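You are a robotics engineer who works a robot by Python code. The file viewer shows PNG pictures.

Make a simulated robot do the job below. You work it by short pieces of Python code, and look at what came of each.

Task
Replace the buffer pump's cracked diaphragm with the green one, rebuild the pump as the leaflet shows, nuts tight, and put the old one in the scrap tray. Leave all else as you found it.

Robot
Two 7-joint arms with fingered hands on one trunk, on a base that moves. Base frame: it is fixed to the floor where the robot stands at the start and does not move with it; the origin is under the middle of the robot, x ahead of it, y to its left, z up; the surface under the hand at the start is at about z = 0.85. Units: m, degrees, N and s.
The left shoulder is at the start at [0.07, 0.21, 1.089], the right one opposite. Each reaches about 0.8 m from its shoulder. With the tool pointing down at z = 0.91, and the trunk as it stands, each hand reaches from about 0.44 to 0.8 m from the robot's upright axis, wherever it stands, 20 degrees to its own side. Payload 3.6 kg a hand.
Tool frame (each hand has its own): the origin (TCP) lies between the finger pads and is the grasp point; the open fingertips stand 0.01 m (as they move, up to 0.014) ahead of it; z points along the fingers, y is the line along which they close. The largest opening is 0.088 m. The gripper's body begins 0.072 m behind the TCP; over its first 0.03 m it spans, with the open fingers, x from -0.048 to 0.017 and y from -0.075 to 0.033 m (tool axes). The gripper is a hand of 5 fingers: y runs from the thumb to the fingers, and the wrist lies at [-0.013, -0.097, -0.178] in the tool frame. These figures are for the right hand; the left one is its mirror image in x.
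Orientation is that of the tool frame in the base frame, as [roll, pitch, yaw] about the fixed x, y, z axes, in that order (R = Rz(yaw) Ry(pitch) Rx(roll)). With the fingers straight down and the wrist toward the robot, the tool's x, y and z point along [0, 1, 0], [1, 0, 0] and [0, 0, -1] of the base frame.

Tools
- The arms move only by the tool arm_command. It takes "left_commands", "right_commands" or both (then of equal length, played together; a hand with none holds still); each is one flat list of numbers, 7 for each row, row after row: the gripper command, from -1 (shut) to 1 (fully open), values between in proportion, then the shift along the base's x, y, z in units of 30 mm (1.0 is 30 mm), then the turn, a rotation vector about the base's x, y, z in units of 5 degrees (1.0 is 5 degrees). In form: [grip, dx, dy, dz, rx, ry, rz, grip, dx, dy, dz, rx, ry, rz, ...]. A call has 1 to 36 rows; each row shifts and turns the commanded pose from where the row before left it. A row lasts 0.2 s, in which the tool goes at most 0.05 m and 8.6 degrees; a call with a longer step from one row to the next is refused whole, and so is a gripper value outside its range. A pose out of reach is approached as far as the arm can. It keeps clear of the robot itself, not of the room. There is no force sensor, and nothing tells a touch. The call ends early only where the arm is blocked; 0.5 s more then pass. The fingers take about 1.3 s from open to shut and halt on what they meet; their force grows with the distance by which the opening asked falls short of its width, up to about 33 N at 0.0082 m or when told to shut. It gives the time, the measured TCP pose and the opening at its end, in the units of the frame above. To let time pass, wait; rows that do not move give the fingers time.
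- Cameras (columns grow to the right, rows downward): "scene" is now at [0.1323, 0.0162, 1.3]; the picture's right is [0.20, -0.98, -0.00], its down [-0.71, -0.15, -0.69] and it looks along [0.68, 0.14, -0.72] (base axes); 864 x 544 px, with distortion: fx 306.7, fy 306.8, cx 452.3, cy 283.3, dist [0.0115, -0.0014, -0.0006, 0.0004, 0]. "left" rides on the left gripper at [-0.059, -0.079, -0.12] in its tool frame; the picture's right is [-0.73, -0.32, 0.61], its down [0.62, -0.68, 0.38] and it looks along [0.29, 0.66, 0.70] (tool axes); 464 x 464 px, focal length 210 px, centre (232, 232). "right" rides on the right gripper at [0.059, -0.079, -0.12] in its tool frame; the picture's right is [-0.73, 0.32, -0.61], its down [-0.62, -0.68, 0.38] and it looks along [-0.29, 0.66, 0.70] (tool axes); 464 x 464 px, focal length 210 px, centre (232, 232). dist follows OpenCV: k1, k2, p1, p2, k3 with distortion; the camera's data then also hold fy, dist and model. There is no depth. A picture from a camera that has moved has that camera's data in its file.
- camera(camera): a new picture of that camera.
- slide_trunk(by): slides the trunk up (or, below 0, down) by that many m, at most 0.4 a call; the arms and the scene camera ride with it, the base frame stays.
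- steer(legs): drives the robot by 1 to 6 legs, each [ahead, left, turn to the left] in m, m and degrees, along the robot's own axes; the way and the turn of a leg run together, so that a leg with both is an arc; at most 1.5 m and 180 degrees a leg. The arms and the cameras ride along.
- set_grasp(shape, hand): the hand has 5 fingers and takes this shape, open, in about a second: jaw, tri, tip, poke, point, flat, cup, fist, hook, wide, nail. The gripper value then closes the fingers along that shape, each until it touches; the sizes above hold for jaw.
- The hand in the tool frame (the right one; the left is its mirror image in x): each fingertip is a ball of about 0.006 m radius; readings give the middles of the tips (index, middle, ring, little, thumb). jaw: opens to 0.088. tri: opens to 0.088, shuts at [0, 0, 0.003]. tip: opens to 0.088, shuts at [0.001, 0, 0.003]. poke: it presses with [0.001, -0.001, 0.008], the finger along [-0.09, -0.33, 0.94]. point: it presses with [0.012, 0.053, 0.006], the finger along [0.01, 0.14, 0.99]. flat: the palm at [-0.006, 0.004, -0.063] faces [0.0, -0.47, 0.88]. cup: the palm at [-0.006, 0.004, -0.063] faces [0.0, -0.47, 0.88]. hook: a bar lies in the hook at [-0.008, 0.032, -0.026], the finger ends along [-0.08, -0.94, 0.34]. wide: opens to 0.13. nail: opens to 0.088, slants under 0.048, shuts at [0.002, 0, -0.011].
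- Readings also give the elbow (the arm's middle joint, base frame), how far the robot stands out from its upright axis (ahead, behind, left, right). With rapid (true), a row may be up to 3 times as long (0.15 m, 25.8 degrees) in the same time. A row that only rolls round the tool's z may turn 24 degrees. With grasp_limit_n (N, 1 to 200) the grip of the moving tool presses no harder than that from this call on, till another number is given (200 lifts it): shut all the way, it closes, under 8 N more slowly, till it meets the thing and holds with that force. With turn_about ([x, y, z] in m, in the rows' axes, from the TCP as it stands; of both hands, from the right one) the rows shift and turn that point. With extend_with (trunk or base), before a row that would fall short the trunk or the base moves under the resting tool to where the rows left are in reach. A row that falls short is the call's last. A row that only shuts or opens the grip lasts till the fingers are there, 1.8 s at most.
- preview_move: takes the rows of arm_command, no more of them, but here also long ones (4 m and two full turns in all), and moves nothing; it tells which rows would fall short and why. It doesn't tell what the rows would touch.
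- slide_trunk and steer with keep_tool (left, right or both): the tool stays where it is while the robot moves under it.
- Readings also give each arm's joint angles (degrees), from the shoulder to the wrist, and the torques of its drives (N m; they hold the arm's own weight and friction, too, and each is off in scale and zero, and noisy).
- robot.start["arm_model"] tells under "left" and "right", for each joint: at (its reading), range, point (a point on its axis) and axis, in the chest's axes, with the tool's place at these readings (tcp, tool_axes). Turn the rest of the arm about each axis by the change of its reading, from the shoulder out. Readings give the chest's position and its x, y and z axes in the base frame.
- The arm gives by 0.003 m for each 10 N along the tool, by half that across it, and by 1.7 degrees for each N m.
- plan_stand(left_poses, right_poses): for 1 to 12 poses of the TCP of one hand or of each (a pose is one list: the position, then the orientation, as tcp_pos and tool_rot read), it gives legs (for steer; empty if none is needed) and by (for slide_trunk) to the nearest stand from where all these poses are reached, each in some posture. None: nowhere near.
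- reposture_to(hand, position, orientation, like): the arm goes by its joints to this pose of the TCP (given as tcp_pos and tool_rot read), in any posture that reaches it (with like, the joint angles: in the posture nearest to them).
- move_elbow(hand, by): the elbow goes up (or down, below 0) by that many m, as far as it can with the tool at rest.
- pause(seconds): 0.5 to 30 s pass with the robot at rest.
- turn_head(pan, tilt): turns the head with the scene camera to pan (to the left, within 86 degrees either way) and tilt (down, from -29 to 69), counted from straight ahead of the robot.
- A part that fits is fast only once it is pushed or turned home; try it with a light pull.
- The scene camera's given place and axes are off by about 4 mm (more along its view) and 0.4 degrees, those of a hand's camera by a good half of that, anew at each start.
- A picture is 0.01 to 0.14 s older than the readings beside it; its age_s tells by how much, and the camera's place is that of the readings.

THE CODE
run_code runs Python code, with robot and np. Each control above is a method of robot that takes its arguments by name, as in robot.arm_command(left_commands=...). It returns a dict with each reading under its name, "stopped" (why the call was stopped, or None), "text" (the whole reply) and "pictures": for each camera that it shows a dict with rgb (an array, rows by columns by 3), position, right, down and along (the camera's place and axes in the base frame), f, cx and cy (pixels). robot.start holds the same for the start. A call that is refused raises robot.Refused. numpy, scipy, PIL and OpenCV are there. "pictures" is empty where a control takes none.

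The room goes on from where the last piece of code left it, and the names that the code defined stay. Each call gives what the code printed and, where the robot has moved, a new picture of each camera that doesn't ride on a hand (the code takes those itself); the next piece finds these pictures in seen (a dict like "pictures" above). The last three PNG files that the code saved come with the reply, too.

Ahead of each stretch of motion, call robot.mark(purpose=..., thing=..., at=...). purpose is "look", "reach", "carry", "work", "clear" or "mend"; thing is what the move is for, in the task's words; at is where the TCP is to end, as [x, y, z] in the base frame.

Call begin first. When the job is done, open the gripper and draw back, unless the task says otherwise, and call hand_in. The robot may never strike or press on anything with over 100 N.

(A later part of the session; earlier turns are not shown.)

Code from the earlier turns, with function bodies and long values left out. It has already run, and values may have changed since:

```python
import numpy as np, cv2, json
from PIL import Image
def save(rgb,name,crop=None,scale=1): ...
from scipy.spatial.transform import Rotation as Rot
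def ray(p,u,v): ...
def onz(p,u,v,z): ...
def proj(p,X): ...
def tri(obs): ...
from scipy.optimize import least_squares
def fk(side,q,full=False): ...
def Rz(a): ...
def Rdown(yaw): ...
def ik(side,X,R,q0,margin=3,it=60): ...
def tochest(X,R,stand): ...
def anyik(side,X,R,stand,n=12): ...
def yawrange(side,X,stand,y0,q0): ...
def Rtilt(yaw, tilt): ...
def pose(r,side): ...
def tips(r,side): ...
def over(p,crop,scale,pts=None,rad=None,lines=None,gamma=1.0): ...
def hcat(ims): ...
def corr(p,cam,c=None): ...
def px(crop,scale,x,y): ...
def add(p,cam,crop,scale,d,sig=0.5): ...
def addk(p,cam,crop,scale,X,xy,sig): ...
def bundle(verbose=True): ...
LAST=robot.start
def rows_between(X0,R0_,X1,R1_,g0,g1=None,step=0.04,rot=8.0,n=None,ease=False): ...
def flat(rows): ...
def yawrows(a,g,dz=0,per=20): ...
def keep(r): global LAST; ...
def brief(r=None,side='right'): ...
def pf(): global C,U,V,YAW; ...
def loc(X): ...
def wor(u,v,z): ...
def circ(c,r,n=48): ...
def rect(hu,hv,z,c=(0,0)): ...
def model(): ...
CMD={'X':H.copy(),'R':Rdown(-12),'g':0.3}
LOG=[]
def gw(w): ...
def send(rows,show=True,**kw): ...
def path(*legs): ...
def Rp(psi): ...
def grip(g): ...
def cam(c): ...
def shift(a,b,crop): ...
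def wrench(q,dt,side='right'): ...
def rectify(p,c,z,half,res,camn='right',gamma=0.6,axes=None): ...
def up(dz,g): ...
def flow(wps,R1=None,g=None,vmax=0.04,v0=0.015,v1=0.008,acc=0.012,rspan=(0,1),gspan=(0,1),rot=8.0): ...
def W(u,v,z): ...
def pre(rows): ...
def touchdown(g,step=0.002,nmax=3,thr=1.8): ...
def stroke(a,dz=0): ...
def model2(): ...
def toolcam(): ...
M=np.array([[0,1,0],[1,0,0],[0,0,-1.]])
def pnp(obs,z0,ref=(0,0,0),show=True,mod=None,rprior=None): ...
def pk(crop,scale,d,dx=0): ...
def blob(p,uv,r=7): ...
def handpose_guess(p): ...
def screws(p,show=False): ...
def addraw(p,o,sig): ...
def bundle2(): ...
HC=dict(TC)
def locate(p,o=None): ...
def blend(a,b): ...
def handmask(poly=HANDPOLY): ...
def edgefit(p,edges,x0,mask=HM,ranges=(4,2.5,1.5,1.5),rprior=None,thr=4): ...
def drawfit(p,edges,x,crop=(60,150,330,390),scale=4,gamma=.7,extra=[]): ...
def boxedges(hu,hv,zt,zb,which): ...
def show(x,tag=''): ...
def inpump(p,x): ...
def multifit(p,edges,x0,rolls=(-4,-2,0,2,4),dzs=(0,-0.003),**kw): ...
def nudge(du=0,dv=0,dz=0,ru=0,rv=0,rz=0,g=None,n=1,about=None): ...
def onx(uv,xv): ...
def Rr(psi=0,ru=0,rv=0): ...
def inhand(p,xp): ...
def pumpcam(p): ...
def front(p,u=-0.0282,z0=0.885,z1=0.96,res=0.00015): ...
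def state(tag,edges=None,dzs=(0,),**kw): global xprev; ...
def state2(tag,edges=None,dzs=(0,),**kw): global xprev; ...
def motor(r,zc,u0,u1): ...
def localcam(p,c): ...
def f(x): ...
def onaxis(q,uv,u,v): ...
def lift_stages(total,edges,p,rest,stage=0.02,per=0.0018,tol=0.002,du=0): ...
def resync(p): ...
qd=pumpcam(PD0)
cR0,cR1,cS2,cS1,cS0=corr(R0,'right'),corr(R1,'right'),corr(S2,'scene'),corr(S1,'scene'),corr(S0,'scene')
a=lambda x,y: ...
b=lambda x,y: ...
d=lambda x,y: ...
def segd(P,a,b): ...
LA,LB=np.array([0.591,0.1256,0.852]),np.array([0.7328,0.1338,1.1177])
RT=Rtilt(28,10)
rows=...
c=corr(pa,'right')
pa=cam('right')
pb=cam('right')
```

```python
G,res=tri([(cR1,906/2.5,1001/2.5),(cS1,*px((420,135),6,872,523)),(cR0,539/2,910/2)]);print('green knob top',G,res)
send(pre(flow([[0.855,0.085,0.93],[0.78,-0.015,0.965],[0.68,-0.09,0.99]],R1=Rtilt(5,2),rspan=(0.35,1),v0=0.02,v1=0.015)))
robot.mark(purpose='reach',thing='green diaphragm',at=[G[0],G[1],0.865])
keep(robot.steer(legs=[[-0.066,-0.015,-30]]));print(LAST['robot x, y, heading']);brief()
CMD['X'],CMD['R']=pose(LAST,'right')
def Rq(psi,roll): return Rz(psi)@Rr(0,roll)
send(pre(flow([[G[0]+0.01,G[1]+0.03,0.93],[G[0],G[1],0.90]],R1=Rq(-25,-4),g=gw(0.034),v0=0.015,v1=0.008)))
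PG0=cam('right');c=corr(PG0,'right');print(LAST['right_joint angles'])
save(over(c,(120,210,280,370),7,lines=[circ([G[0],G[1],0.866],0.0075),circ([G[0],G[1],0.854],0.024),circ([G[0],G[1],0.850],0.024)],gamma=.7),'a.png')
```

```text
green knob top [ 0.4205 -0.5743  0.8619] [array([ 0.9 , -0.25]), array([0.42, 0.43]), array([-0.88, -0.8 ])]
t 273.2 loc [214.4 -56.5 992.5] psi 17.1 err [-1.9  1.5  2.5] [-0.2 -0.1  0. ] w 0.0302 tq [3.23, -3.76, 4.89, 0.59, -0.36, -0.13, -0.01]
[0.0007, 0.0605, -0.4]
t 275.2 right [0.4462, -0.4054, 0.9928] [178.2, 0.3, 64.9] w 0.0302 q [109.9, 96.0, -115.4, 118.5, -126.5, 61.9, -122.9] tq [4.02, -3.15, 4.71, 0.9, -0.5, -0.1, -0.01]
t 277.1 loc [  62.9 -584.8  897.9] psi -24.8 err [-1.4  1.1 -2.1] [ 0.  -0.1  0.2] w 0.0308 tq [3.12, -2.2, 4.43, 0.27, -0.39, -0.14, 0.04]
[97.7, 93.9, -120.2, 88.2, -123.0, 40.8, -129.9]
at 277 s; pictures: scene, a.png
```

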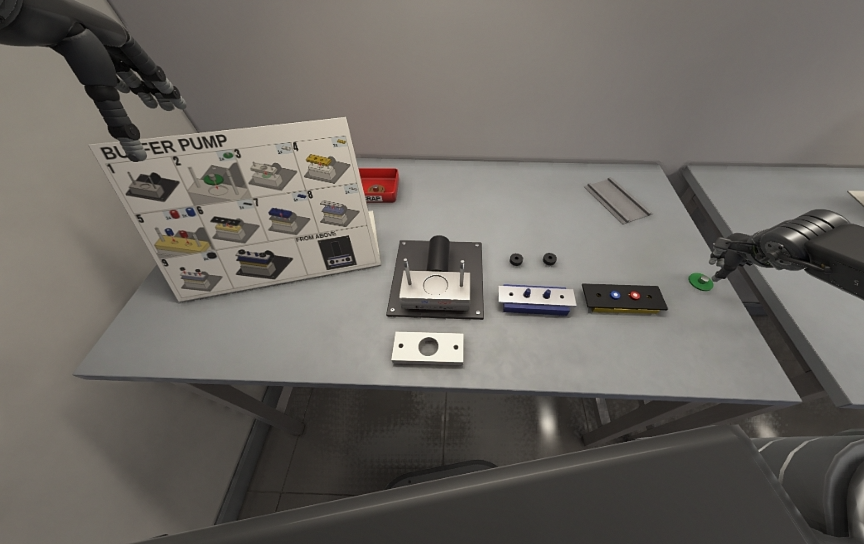

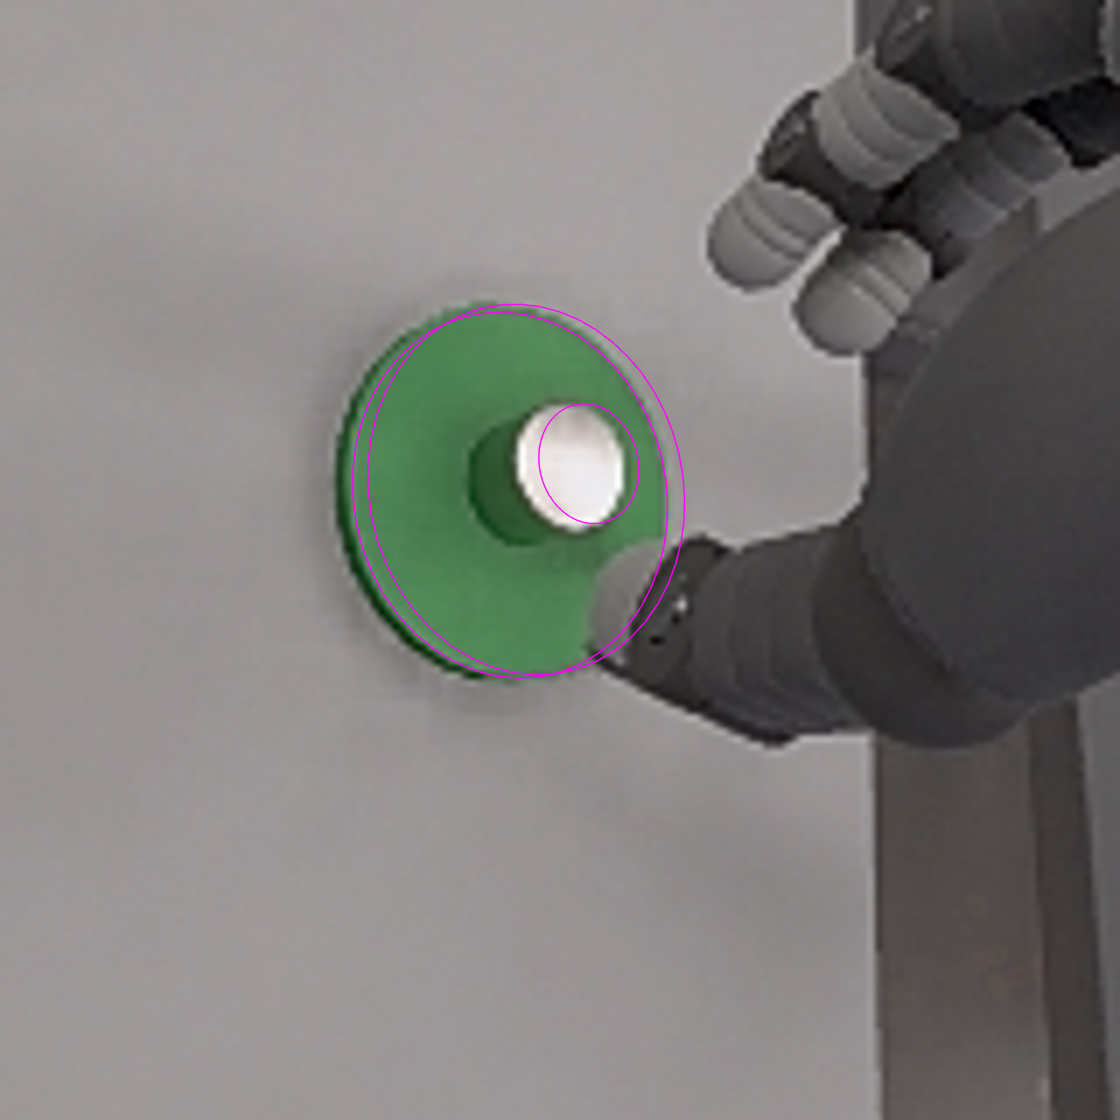

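```python
def ring(r,z,a0=0,a1=360,n=16):
    a=np.radians(np.linspace(a0,a1,n+1));P_=np.stack([r*np.cos(a),r*np.sin(a),0*a+z],1);return [[P_[i],P_[i+1]] for i in range(n)]
def colorpts(p,sel,roi):
    rgb=cv2.resize(p['rgb'][roi[1]:roi[3],roi[0]:roi[2]],None,fx=6,fy=6,interpolation=cv2.INTER_CUBIC).astype(float)
    m=sel(rgb).astype(np.uint8);cs,_=cv2.findContours(m,cv2.RETR_EXTERNAL,cv2.CHAIN_APPROX_NONE);k=max(cs,key=cv2.contourArea)[:,0]
    return (k+.5)/6-.5+roi[:2]
green=lambda c:(c[...,1]-c[...,0]>22)&(c[...,1]-c[...,2]>18)
def discfit(p,Rm,t0,r=0.024,th=0.003,roi=(140,200,290,370),free_r=False,free_rot=False,thumb=True):
    """silhouette fit of the green disc; origin = middle of its top face, in the hand frame"""
    k=colorpts(p,green,roi)[::6];hull=cv2.convexHull(k.astype(np.float32))
    k=np.array([a for a in k if abs(cv2.pointPolygonTest(hull,tuple(map(float,a)),True))<0.4])
    a=np.linspace(0,2*np.pi,120,endpoint=False)
    def f(x):
        rr=r+x[3];Pm=np.vstack([np.stack([rr*np.cos(a),rr*np.sin(a),0*a+z],1) for z in (0,-th)])
        Rr_=Rot.from_rotvec([x[4],x[5],0]).as_matrix()@Rm
        uv=proj(HC,Pm@Rr_.T+x[:3]);h=cv2.convexHull((uv*100).astype(np.float32))
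        return np.r_[[cv2.pointPolygonTest(h,(float(b[0]*100),float(b[1]*100)),True)/100 for b in k],x[3]/(0.01 if free_r else 1e-6),x[4:]/(0.2 if free_rot else 1e-4)]
    s_=least_squares(f,np.r_[t0,0,0,0],x_scale=[.001]*4+[.02]*2,diff_step=None,loss='cauchy',f_scale=0.3,jac=lambda x:np.stack([(f(x+d)-f(x-d))/(2*d.max()) for d in np.diag([1e-4]*3+[1e-7 if not free_r else 1e-4]+[2e-3 if free_rot else 1e-5]*2)],1))
    return s_.x,np.median(abs(s_.fun)),len(k)
print('old rim',[np.round(np.linalg.norm(onz(qd,*px((100,170),5.5,*a),0.900)[:2])*1000,1) for a in((397,600),(515,451),(530,763),(651,590))],'recess',[np.round(np.linalg.norm(onz(qd,*px((100,170),5.5,*a),0.900)[:2])*1000,1) for a in((390,600),(515,444),(530,771),(657,590))])
Rg,tg=handpose_guess(PG0)
for r_ in (0.0235,0.024,0.0245):
    x,e,n=discfit(PG0,Rg,Rg@loc([G[0],G[1],0.853])+tg,r=r_);print(r_,Rg.T@x[:3]*1000,e,n)
o,d=ray(HC,*px((120,210),7,570,466));o=Rg.T@o;d=Rg.T@d
for h in (-0.033,-0.034,-0.035): print(h,(o+d*(h-o[2])/d[2])*1000)
```

```text
old rim [np.float64(23.8), np.float64(23.9), np.float64(24.4), np.float64(25.3)] recess [np.float64(24.9), np.float64(25.1), np.float64(25.5), np.float64(26.7)]
0.0235 [  2.1192   0.7655 -43.3201] 0.13142492659418087 127
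0.024 [  3.1255  -1.2422 -46.7363] 0.12856405851606284 127
0.0245 [  4.1319  -3.2499 -50.1526] 0.12498011106895346 127
-0.033 [  2.1542   0.0181 -33.    ]
-0.034 [  2.4729  -0.617  -34.    ]
-0.035 [  2.7916  -1.2521 -35.    ]
at 277 s; pictures: none, as the robot has not moved
```

```python
import inspect
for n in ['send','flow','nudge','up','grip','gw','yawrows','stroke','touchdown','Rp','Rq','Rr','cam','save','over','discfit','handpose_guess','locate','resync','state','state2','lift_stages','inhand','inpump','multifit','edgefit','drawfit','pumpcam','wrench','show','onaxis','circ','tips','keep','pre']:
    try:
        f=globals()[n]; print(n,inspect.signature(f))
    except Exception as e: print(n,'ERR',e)
print(CMD)
p=cam('right'); save(p['rgb'] if isinstance(p,dict) else p,'a.png') if False else None
print(p.keys())
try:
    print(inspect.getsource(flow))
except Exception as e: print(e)
```

```text
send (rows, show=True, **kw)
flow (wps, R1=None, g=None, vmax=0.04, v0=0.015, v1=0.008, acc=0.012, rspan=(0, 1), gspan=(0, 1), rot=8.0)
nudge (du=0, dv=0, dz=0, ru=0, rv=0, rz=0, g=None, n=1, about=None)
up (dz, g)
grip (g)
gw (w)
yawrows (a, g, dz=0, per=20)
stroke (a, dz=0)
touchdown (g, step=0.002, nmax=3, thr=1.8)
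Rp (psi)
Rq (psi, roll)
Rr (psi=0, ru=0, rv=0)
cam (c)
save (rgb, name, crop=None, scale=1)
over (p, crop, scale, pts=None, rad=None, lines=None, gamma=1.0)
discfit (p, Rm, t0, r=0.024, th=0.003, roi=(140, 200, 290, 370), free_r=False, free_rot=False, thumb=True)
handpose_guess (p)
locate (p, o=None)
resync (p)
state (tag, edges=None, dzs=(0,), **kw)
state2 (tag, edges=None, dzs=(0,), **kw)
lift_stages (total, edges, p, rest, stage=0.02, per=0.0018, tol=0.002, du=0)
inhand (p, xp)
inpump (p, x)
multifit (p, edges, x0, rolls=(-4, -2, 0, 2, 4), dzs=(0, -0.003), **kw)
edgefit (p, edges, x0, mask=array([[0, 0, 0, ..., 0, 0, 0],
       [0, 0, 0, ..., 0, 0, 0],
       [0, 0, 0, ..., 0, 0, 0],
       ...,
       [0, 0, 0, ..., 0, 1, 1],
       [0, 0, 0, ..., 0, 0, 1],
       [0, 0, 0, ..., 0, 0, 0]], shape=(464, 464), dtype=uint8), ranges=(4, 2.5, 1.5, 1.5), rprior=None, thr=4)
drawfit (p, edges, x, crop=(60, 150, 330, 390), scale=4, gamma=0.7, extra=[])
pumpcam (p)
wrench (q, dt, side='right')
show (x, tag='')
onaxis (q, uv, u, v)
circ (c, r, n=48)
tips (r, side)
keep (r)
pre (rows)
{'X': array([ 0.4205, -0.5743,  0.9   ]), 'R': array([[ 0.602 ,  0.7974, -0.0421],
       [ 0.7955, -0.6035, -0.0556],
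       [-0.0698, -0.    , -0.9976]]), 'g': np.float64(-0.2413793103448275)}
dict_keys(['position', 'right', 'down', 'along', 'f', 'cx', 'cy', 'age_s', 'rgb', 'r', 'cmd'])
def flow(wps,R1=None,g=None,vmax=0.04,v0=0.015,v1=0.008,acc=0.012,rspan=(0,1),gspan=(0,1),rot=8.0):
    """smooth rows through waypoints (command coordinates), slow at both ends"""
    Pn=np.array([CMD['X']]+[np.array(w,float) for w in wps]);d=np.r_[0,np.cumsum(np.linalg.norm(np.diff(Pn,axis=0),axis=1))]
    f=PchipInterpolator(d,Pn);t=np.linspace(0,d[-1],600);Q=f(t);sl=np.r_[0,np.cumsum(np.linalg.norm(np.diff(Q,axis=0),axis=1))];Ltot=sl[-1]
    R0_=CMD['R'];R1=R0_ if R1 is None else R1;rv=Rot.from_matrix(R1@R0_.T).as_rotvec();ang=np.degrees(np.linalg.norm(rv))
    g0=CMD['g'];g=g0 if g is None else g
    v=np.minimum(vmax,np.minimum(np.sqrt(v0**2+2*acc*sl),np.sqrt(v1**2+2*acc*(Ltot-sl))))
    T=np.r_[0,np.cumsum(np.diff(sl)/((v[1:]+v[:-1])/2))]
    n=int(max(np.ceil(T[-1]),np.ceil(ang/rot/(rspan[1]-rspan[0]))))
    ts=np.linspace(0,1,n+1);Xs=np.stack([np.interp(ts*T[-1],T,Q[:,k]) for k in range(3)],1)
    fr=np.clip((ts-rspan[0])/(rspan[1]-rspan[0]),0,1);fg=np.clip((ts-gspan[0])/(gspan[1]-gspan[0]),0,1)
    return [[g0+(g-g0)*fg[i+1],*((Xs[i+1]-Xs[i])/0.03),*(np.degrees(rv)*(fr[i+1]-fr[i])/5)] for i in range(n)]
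at 277 s; pictures: none, as the robot has not moved
```

```python
save(p['rgb'],'a.png',scale=2)
```

```text
at 277 s; pictures: a.png
```

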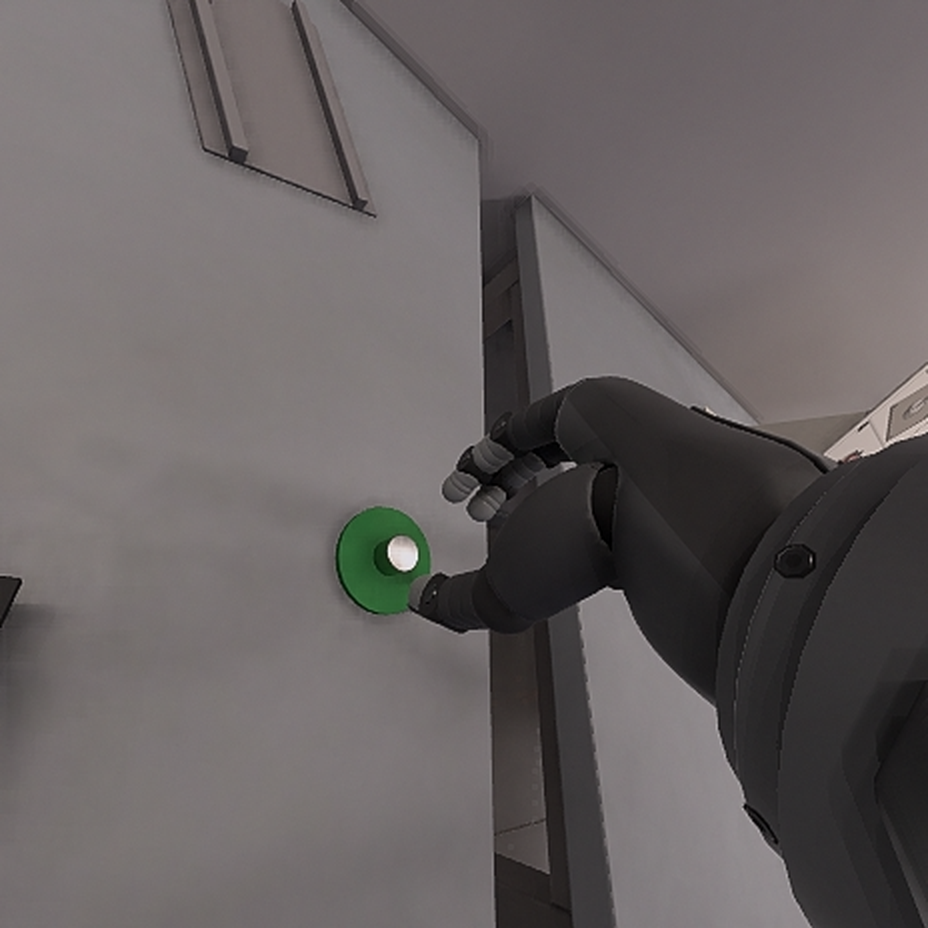

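```python
ps=cam('scene');save(ps['rgb'],'s.png',scale=1.5)
Rm,_=handpose_guess(p)
x,e,n=discfit(p,Rm,[0.0,0,-0.046]);print(x*1000,e,n, Rm.T@x[:3]*1000)
x,e,n=discfit(p,Rm,[0.0,0,-0.046],free_rot=True);print(x*1000,e,n, Rm.T@x[:3]*1000)
print(LAST['text'])
print(M, HC)
```

```text
[  3.3521   3.3237 -46.8011   0.       0.0003   0.0004] 0.11684314239374632 127 [  3.1734  -1.3184 -46.9129]
[  2.2888   3.8897 -44.5284   0.      11.4917  34.6408] 0.06513673264904624 127 [  2.5058  -0.2181 -44.6858]
time: 277.1
left_tcp_pos: [0.4812, 0.2828, 1.2431]
left_tool_rot: [-179.9, -0.1, 89.7]
left_grip_width: 0.0877
left_shape: jaw
left_fingertips: [[-0.0055, 0.0491, 0.002], [0.0092, 0.0495, 0.0032], [0.0232, 0.05, -0.0002], [0.0359, 0.0484, -0.0159], [-0.0007, -0.0505, 0.0003]]
left_joint angles: [-14.0, 134.8, 36.7, 112.7, 108.2, -60.0, 49.9]
left_joint torques: [9.96, 5.51, 6.33, -4.74, -0.33, 0.27, -0.02]
left_elbow: [0.1528, 0.4786, 1.422]
right_tcp_pos: [0.4191, -0.5732, 0.8979]
right_tool_rot: [179.9, 3.9, 53.1]
right_grip_width: 0.0308
right_shape: tri
right_fingertips: [[0.0066, 0.0219, 0.0046], [-0.0074, 0.0228, 0.0034], [-0.0208, -0.0061, -0.0459], [-0.0308, -0.0073, -0.0521], [-0.0004, -0.0232, 0.003]]
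right_joint angles: [97.7, 93.9, -120.2, 88.2, -123.0, 40.8, -129.9]
right_joint torques: [3.12, -2.2, 4.43, 0.27, -0.39, -0.14, 0.04]
right_elbow: [0.0755, -0.4562, 1.1908]
right joints allow a turn about the tool's z of: [90.0, -20.0]
trunk travel left (down, up): [-0.739, 0.201]
robot x, y, heading: [0.0008, 0.0605, -0.3]
stands out: [0.543, 0.267, 0.493, 0.681]
chest position: [0.0029, 0.0605, 1.2028]
chest axes: [[1.0, -0.006, -0.0017], [0.006, 1.0, 0.001], [0.0017, -0.001, 1.0]]
head pan, tilt: [-9.9, 55.1]
[[ 0.  1.  0.]
 [ 1.  0.  0.]
 [ 0.  0. -1.]] {'position': array([-0.0837,  0.061 ,  0.1261]), 'right': array([ 0.3198, -0.7276,  0.6069]), 'down': array([-0.6831, -0.6209, -0.3845]), 'along': array([ 0.6566, -0.2916, -0.6956]), 'f': 210.3, 'cx': 232.0, 'cy': 232.0}
at 277 s; pictures: s.png
```

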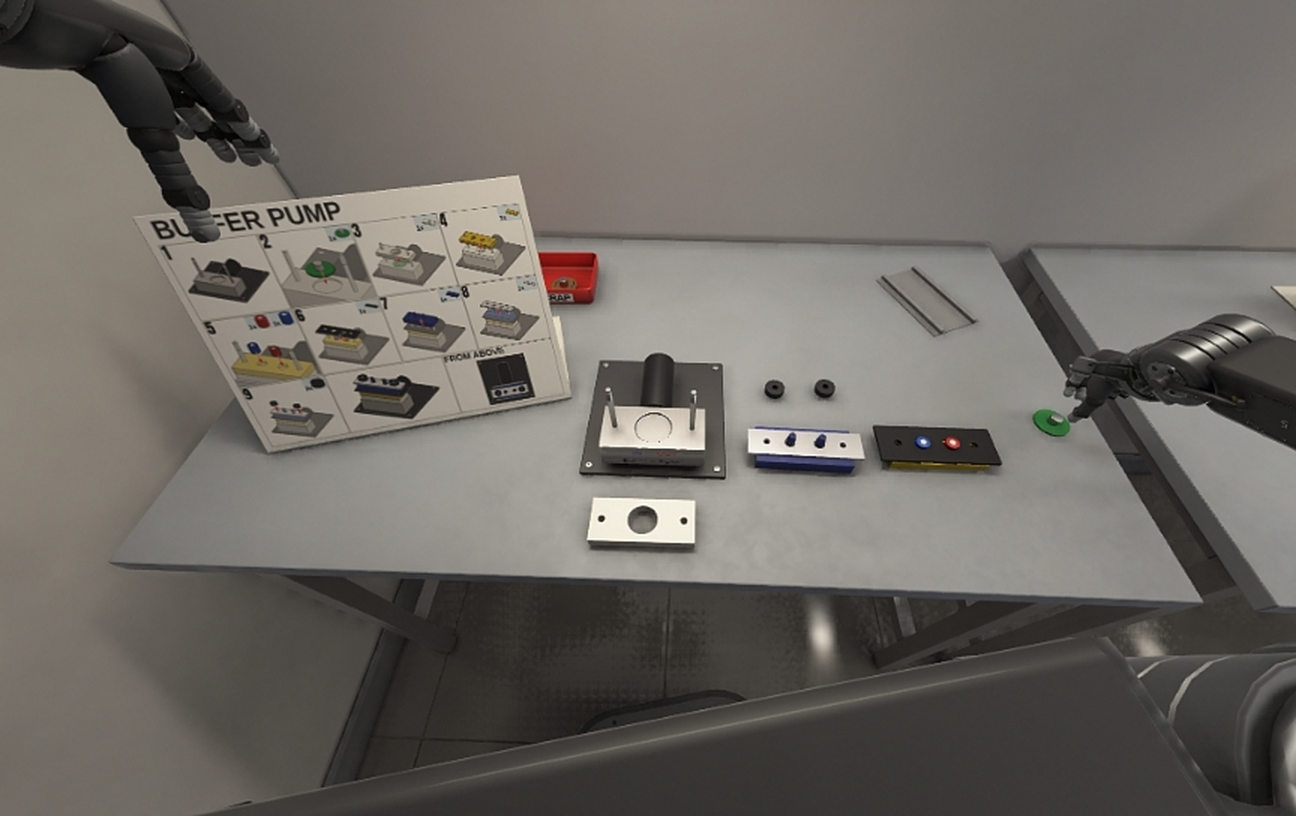

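```python
send(nudge(du=0.0028,dv=-0.0008,dz=-0.027,n=3))
p=cam('right');Rm,_=handpose_guess(p)
for fr in (False,True):
    x,e,n=discfit(p,Rm,[0.0,0,-0.02],free_rot=fr);print(x*1000,e,n, Rm.T@x[:3]*1000)
x,e,n=discfit(p,Rm,[0.0,0,-0.02])
q=dict(HC);q['rgb']=p['rgb']
im=over(q,(150,200,300,350),6,lines=[circ([0,0,0],0.024)@Rm.T+x[:3],circ([0,0,0.012],0.0078)@Rm.T+x[:3]],gamma=0.7)
Image.fromarray(im).save('a.png');PG1=p
print(LAST['right_fingertips'])
```

```text
t 278.1 loc [  66.3 -586.4  872. ] psi -24.8 err [-1.   0.2 -1. ] [ 0.  -0.1  0.2] w 0.0308 tq [3.48, -1.52, 4.24, -0.32, -0.42, -0.21, 0.05]
[ -0.4282   1.249  -21.7039   0.       0.0004   0.0003] 0.12548026448390082 128 [ -0.4509  -0.0454 -21.7393]
[ -1.4486   1.8055 -19.8598   0.      13.9297  24.0651] 0.08516603839460302 128 [ -1.0949   1.0016 -19.9391]
[[0.0066, 0.0219, 0.0046], [-0.0074, 0.0228, 0.0034], [-0.0208, -0.0061, -0.0459], [-0.0308, -0.0073, -0.0521], [-0.0004, -0.0232, 0.003]]
at 278 s; pictures: scene, a.png
```

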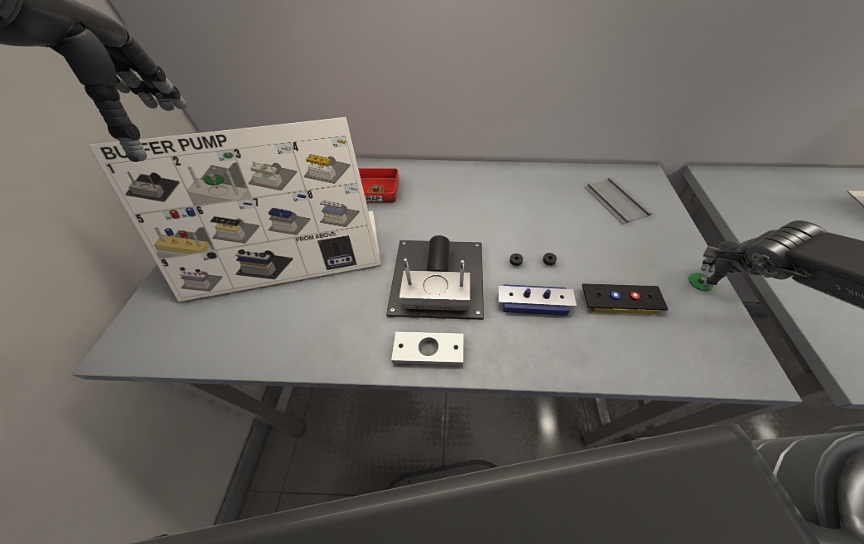

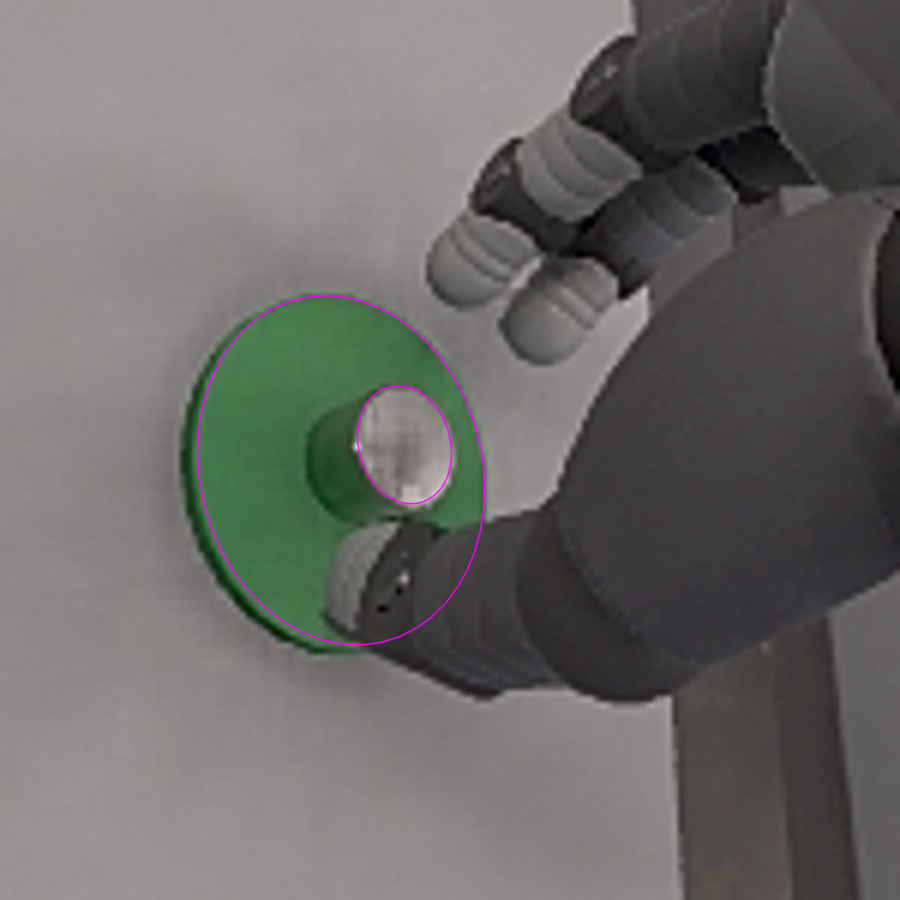

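```python
tb=np.array(LOG[-1][5])
send(nudge(du=-0.0005,dv=0.0003,dz=-0.0087,n=3))
print('F',wrench(LAST['right_joint angles'],np.array(LOG[-1][5])-tb)[:3])
p=cam('right');Rm,_=handpose_guess(p)
for fr in (True,False):
    x,e,n=discfit(p,Rm,[0.0,0,-0.012],free_rot=fr);print(x*1000,e,n, Rm.T@x[:3]*1000)
q=dict(HC);q['rgb']=p['rgb']
im=over(q,(170,210,290,330),7,lines=[circ([0,0,0],0.024)@Rm.T+x[:3],circ([0,0,0.012],0.0078)@Rm.T+x[:3]],gamma=0.7,pts=np.array(LAST['right_fingertips'])[[0,1,4]]@M,rad=0.006)
Image.fromarray(im).save('a.png');PG2=p
print(LAST['right_fingertips'],CMD['X'])
```

```text
t 279.3 loc [  68.4 -586.   863.8] psi -24.8 err [ 1.5 -0.2 -0.5] [-0.1 -0.1  0.2] w 0.0336 tq [2.99, -1.31, 3.35, -0.24, -0.23, -0.14, 0.01]
F [ 0.5831 -0.437   1.8012]
[ -0.7313  -0.2171 -11.9811  -0.      -6.6495  17.5755] 0.10197282272000872 122 [ -1.0861  -0.6578 -11.938 ]
[ -0.3306  -0.4486 -12.6611   0.      -0.0003   0.0002] 0.12194485483317374 122 [ -0.8379  -1.0788 -12.5995]
[[0.0066, 0.0219, 0.0046], [-0.0074, 0.0228, 0.0034], [-0.0208, -0.0061, -0.0459], [-0.0308, -0.0073, -0.0521], [0.0004, -0.0242, 0.0015]] [ 0.4227 -0.5753  0.8643]
at 280 s; pictures: scene, a.png
```

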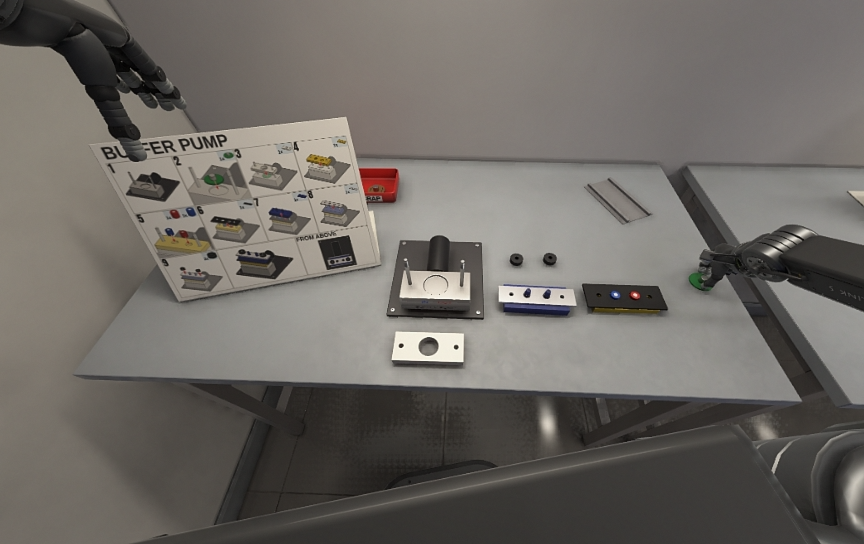

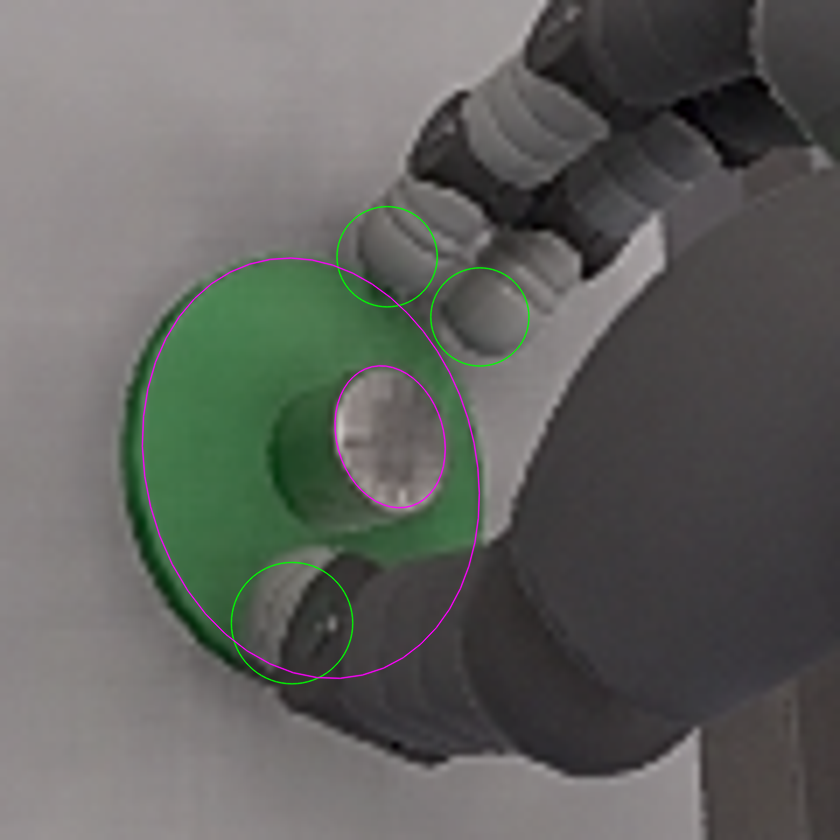

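```python
for l in LOG[-26:]:
    print('%.1f'%l[0],np.round(loc(l[1])*1000,1),np.round(l[2]*1000,1),l[4],l[5])
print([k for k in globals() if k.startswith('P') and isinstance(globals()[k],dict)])
save(p['rgb'],'a.png',crop=(170,240,270,330),scale=9)
```

```text
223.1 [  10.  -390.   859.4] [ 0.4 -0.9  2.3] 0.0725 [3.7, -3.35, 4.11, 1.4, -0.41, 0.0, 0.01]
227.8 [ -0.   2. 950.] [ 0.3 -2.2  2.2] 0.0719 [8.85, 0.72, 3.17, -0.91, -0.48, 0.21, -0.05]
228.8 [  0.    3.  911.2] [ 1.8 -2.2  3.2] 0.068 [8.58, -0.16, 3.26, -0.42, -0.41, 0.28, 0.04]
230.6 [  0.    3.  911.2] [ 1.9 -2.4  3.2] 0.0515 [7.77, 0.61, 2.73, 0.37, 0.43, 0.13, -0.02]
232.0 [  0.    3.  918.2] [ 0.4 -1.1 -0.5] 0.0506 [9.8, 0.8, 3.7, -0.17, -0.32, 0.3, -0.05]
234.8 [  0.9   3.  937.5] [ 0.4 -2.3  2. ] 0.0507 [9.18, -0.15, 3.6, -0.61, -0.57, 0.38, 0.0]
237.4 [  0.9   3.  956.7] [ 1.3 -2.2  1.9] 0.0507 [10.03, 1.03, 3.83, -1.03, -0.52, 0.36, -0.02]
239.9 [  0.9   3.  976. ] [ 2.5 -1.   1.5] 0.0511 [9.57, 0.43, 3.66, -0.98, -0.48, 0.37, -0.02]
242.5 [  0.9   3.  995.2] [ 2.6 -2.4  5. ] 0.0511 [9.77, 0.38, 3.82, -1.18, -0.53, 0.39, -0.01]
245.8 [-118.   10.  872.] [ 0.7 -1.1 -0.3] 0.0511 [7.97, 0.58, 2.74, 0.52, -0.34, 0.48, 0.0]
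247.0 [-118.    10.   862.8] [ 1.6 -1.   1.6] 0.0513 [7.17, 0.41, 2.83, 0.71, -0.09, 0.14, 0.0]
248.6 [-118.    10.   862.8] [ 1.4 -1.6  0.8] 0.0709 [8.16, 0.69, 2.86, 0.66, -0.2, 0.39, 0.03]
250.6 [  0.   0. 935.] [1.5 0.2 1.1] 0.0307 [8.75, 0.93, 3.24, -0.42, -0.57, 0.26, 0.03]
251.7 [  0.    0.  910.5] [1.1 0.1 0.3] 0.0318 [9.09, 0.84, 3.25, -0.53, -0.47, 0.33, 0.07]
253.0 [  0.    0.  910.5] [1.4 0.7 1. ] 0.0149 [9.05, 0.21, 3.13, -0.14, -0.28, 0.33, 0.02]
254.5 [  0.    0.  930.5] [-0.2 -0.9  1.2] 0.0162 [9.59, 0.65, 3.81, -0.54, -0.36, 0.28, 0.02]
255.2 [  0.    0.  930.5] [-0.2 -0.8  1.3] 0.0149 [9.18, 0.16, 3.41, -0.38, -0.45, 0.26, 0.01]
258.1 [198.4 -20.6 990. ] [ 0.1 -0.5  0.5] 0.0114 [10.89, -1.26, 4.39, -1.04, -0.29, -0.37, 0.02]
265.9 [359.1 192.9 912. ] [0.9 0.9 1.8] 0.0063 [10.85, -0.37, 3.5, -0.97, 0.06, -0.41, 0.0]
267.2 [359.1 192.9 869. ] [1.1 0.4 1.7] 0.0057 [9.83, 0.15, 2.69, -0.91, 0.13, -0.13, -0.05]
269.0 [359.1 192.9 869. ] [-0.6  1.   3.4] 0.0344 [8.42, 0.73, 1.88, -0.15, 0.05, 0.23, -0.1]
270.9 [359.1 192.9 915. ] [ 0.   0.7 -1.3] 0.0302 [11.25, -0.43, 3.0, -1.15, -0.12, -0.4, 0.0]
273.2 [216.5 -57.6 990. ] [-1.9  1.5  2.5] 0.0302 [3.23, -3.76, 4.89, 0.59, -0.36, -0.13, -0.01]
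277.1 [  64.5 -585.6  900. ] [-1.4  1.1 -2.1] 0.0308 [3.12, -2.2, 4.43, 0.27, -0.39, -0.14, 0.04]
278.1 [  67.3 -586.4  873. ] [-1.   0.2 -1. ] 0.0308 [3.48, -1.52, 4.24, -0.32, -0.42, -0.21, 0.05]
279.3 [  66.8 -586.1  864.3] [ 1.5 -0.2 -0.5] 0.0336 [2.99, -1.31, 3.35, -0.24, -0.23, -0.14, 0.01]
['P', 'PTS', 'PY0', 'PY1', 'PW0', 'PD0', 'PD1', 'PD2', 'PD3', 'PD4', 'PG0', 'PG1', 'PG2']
at 280 s; pictures: a.png
```

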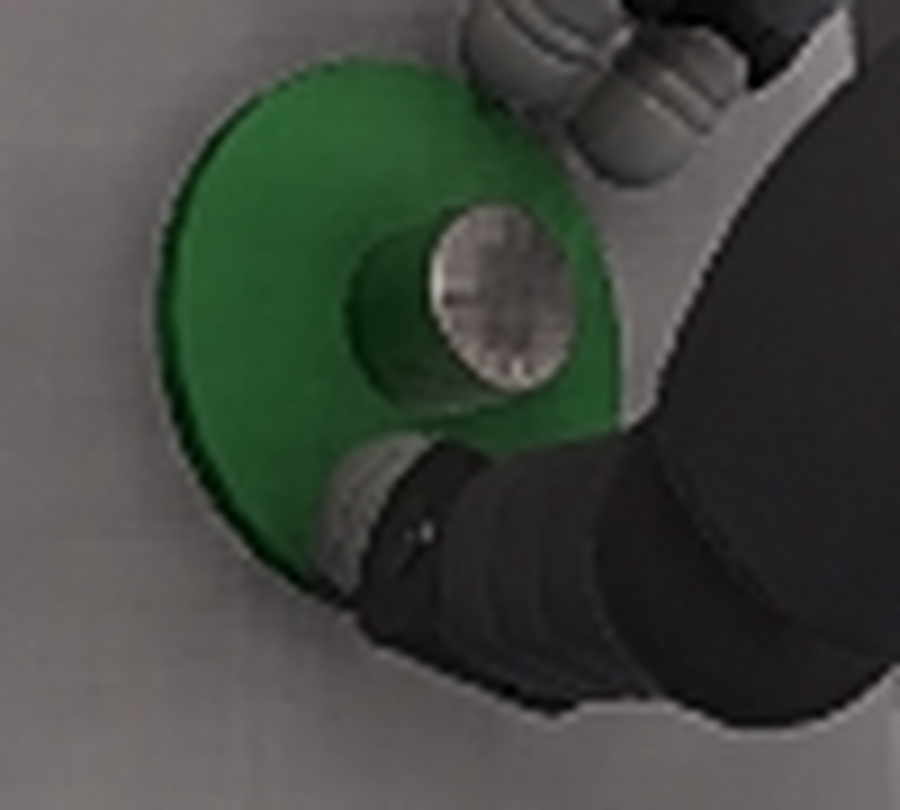

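```python
ims=[]
for k in ['PD1','PD2','PD3','PD4']:
    pp=globals()[k];print(k,pp['r']['time'],pp['r']['right_grip_width'],[pp['r']['right_fingertips'][i] for i in (0,1,4)])
    q=dict(HC);q['rgb']=pp['rgb']
    ims.append(over(q,(170,215,290,335),4,gamma=0.6,pts=np.array(pp['r']['right_fingertips'])[[0,1,4]]@M,rad=0.0055))
Image.fromarray(np.vstack([np.hstack(ims[:2]),np.hstack(ims[2:])])).save('a.png')
```

```text
PD1 251.7 0.0318 [[0.0072, 0.0208, 0.0028], [-0.0075, 0.0205, 0.004], [0.0002, -0.0226, 0.0012]]
PD2 253.0 0.0149 [[0.0073, 0.0195, 0.0028], [-0.0066, 0.0091, 0.0031], [0.0008, -0.0138, 0.0025]]
PD3 254.5 0.0162 [[0.0068, 0.0174, 0.0033], [-0.0066, 0.0091, 0.0031], [0.0006, -0.0117, 0.0024]]
PD4 255.2 0.0149 [[0.0068, 0.0174, 0.0033], [-0.0066, 0.0091, 0.0031], [-0.0001, -0.0131, 0.0022]]
at 280 s; pictures: a.png
```

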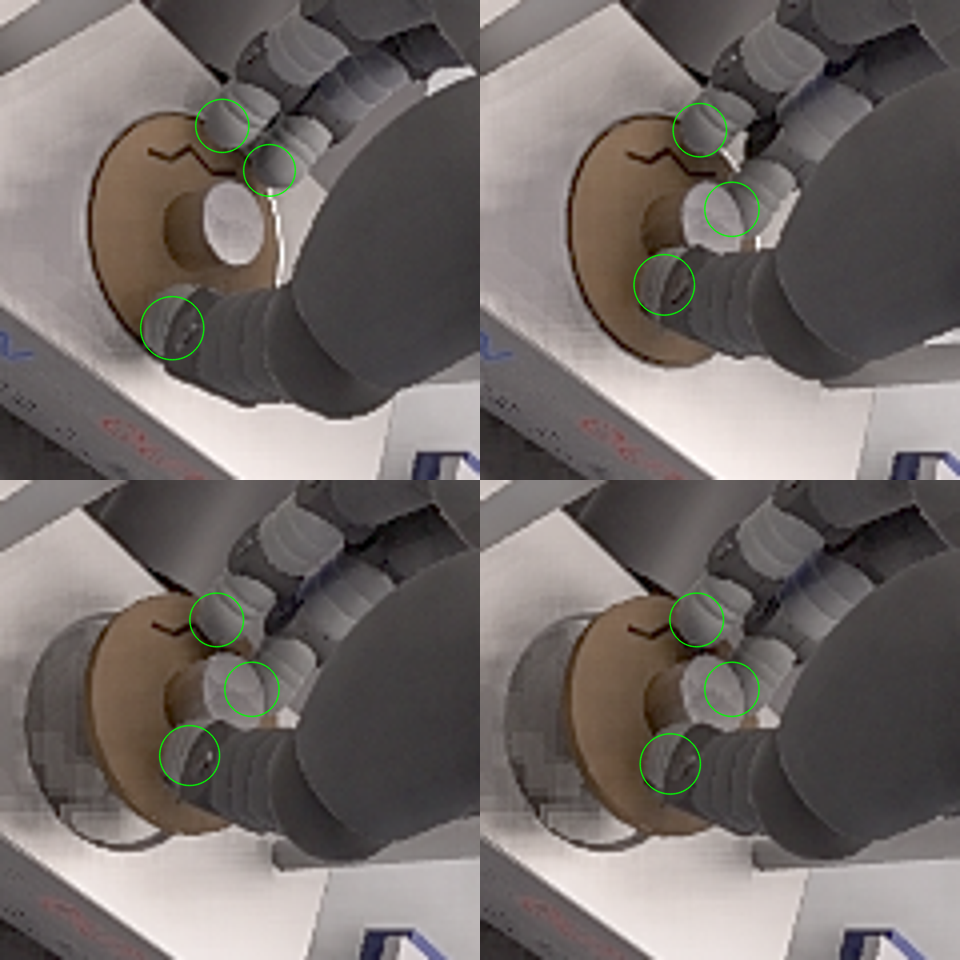

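```python
send(nudge(du=-0.0005,dv=-0.0004,dz=0.0025))
print([LAST['right_fingertips'][i] for i in (0,1,4)])
f=LAST['right_fingertips']
if f[4][2]>0.0026 and f[0][2]>0.0042:
    send(grip(-1)*2,grasp_limit_n=7)
    print([LAST['right_fingertips'][i] for i in (0,1,4)])
p=cam('right');Rm,_=handpose_guess(p)
for fr in (True,False):
    x,e,n=discfit(p,Rm,[0.0,0,-0.014],free_rot=fr);print(x*1000,e,n, Rm.T@x[:3]*1000)
q=dict(HC);q['rgb']=p['rgb']
im=over(q,(170,210,290,330),7,lines=[circ([0,0,0],0.024)@Rm.T+x[:3],circ([0,0,0.012],0.0078)@Rm.T+x[:3]],gamma=0.7)
Image.fromarray(im).save('a.png');PG3=p
```

```text
t 281.2 loc [  66.4 -587.6  865.1] psi -24.8 err [-0.2 -1.1 -1.7] [-0.  -0.   0.2] w 0.0336 tq [4.08, -0.59, 4.24, 0.19, -0.34, -0.21, 0.04]
[[0.0066, 0.0219, 0.0046], [-0.0074, 0.0228, 0.0034], [0.0003, -0.0235, 0.0014]]
[  0.5556   0.4155 -13.6814  -0.     -11.6895  16.2038] 0.0966172967763941 122 [  0.2781  -0.7231 -13.6771]
[  0.8193   0.2447 -14.1785  -0.      -0.0004   0.0002] 0.12822190661985108 122 [  0.4316  -1.0197 -14.161 ]
at 281 s; pictures: scene, a.png
```

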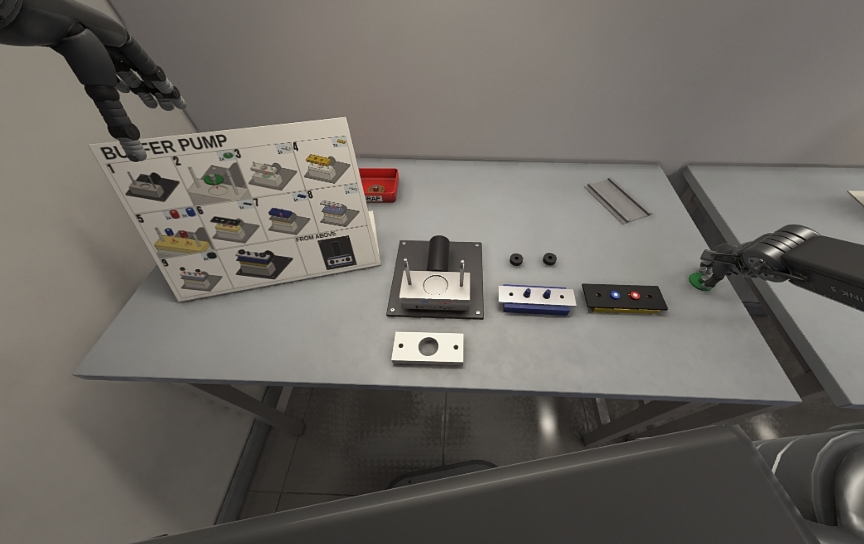

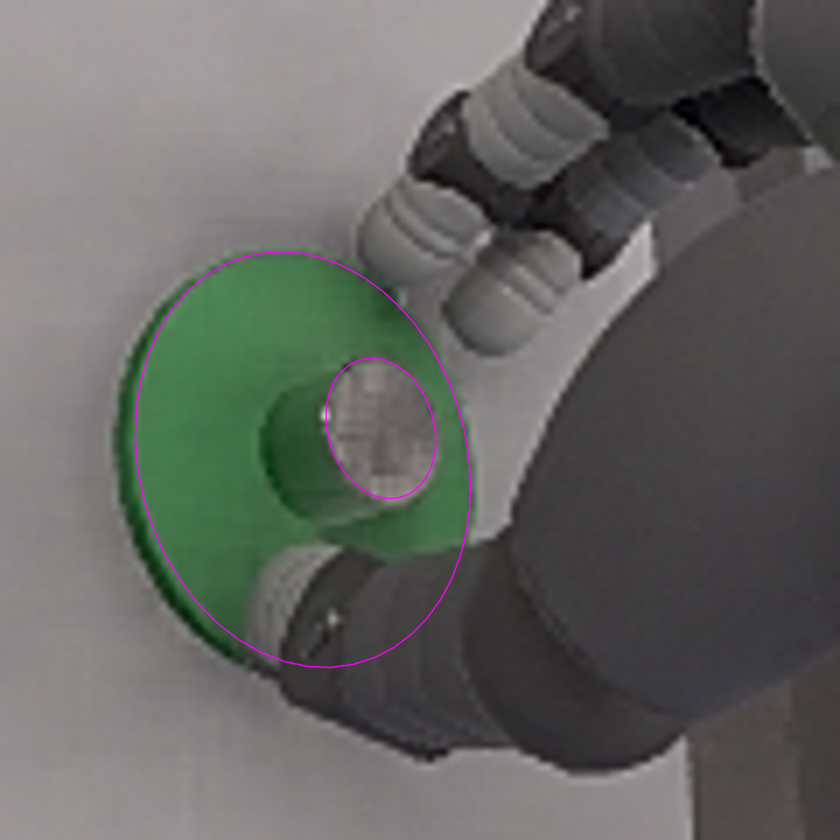

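```python
send(nudge(dz=0.001,dv=-0.0003)+grip(-1)*2,grasp_limit_n=7)
print([LAST['right_fingertips'][i] for i in (0,1,4)])
p=cam('right');Rm,_=handpose_guess(p)
for fr in (True,False):
    x,e,n=discfit(p,Rm,[0.0,0,-0.014],free_rot=fr);print(x*1000,e,n, Rm.T@x[:3]*1000)
q=dict(HC);q['rgb']=p['rgb']
im=over(q,(170,210,290,330),7,lines=[circ([0,0,0],0.024)@Rm.T+x[:3]],gamma=0.7)
Image.fromarray(im).save('a.png');PG3=p
```

```text
t 283.2 loc [  66.3 -586.2  866.7] psi -24.8 err [ 0.1  0.6 -1.1] [-0.1 -0.1  0.2] w 0.0091 tq [4.09, -0.49, 4.31, -0.1, -0.19, -0.1, 0.0]
[[0.0083, 0.0098, 0.0041], [-0.008, 0.0071, 0.003], [0.0005, -0.0129, 0.0024]]
[  1.8959   0.9259 -13.549    0.     -14.0194  66.2851] 0.08920174163235892 97 [  1.7339  -0.8239 -13.5772]
[  2.4797   0.5879 -14.094    0.      -0.0002   0.0004] 0.26542358678942235 97 [  2.1075  -1.4096 -14.0964]
at 283 s; pictures: scene, a.png
```

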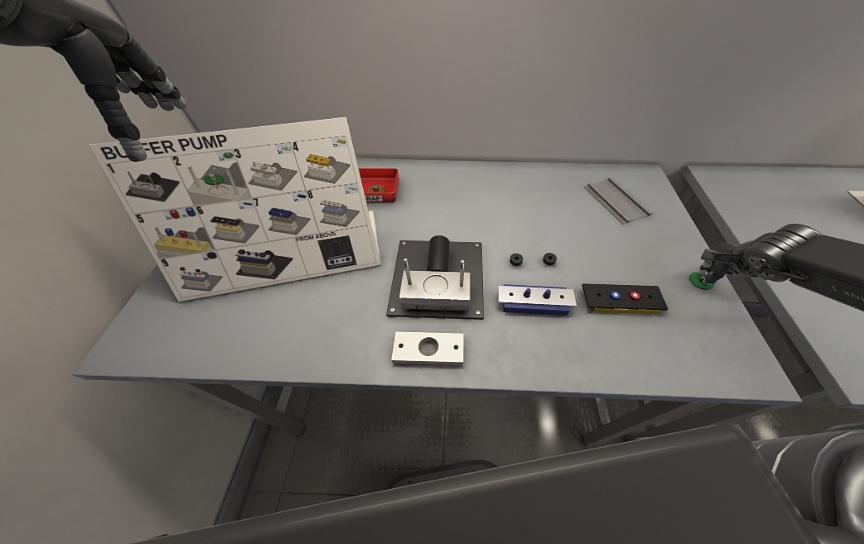

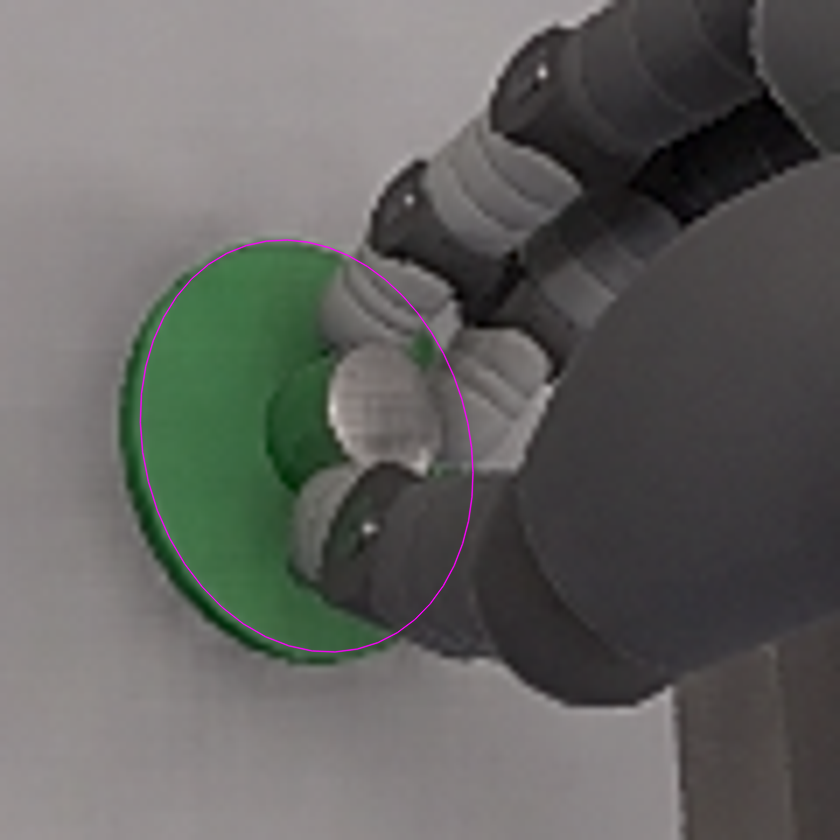

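```python
robot.mark(purpose="carry",thing="green diaphragm",at=list(map(float,wor(0,0,0.9125))))
def dstate(tag,save_=True):
    p=cam('right');Rm,_=handpose_guess(p)
    x,e,n=discfit(p,Rm,[0.001,0,-0.014],free_rot=True);print(tag,np.round(x*1000,1),'%.2f'%e,n,np.round(Rm.T@x[:3]*1000,1),[LAST['right_fingertips'][i] for i in (0,1,4)])
    q=dict(HC);q['rgb']=p['rgb'];Rd=Rot.from_rotvec([x[4],x[5],0]).as_matrix()@Rm
    p['im']=over(q,(140,180,320,360),5,lines=[circ([0,0,0],0.024)@Rd.T+x[:3]],gamma=0.7);p['x']=x;p['Rd']=Rd
    if save_: Image.fromarray(p['im']).save('a.png')
    return p
send(flow([CMD['X']+[0,0,0.035]],vmax=0.012,v0=0.003,v1=0.008,acc=0.003))
PG4=dstate('lifted')
```

```text
t 284.8 loc [  65.8 -587.5  902.8] psi -24.8 err [-0.6 -0.6  0. ] [ 0.  -0.1  0.2] w 0.009 tq [4.12, -0.94, 4.71, 0.02, -0.2, -0.14, -0.05]
lifted [  2.    0.7 -14.2  -0.  -31.   43.5] 0.10 98 [  1.7  -1.1 -14.3] [[0.0071, 0.0099, 0.0033], [-0.0082, 0.0049, 0.0028], [0.0005, -0.0129, 0.0024]]
at 285 s; pictures: scene, a.png
```

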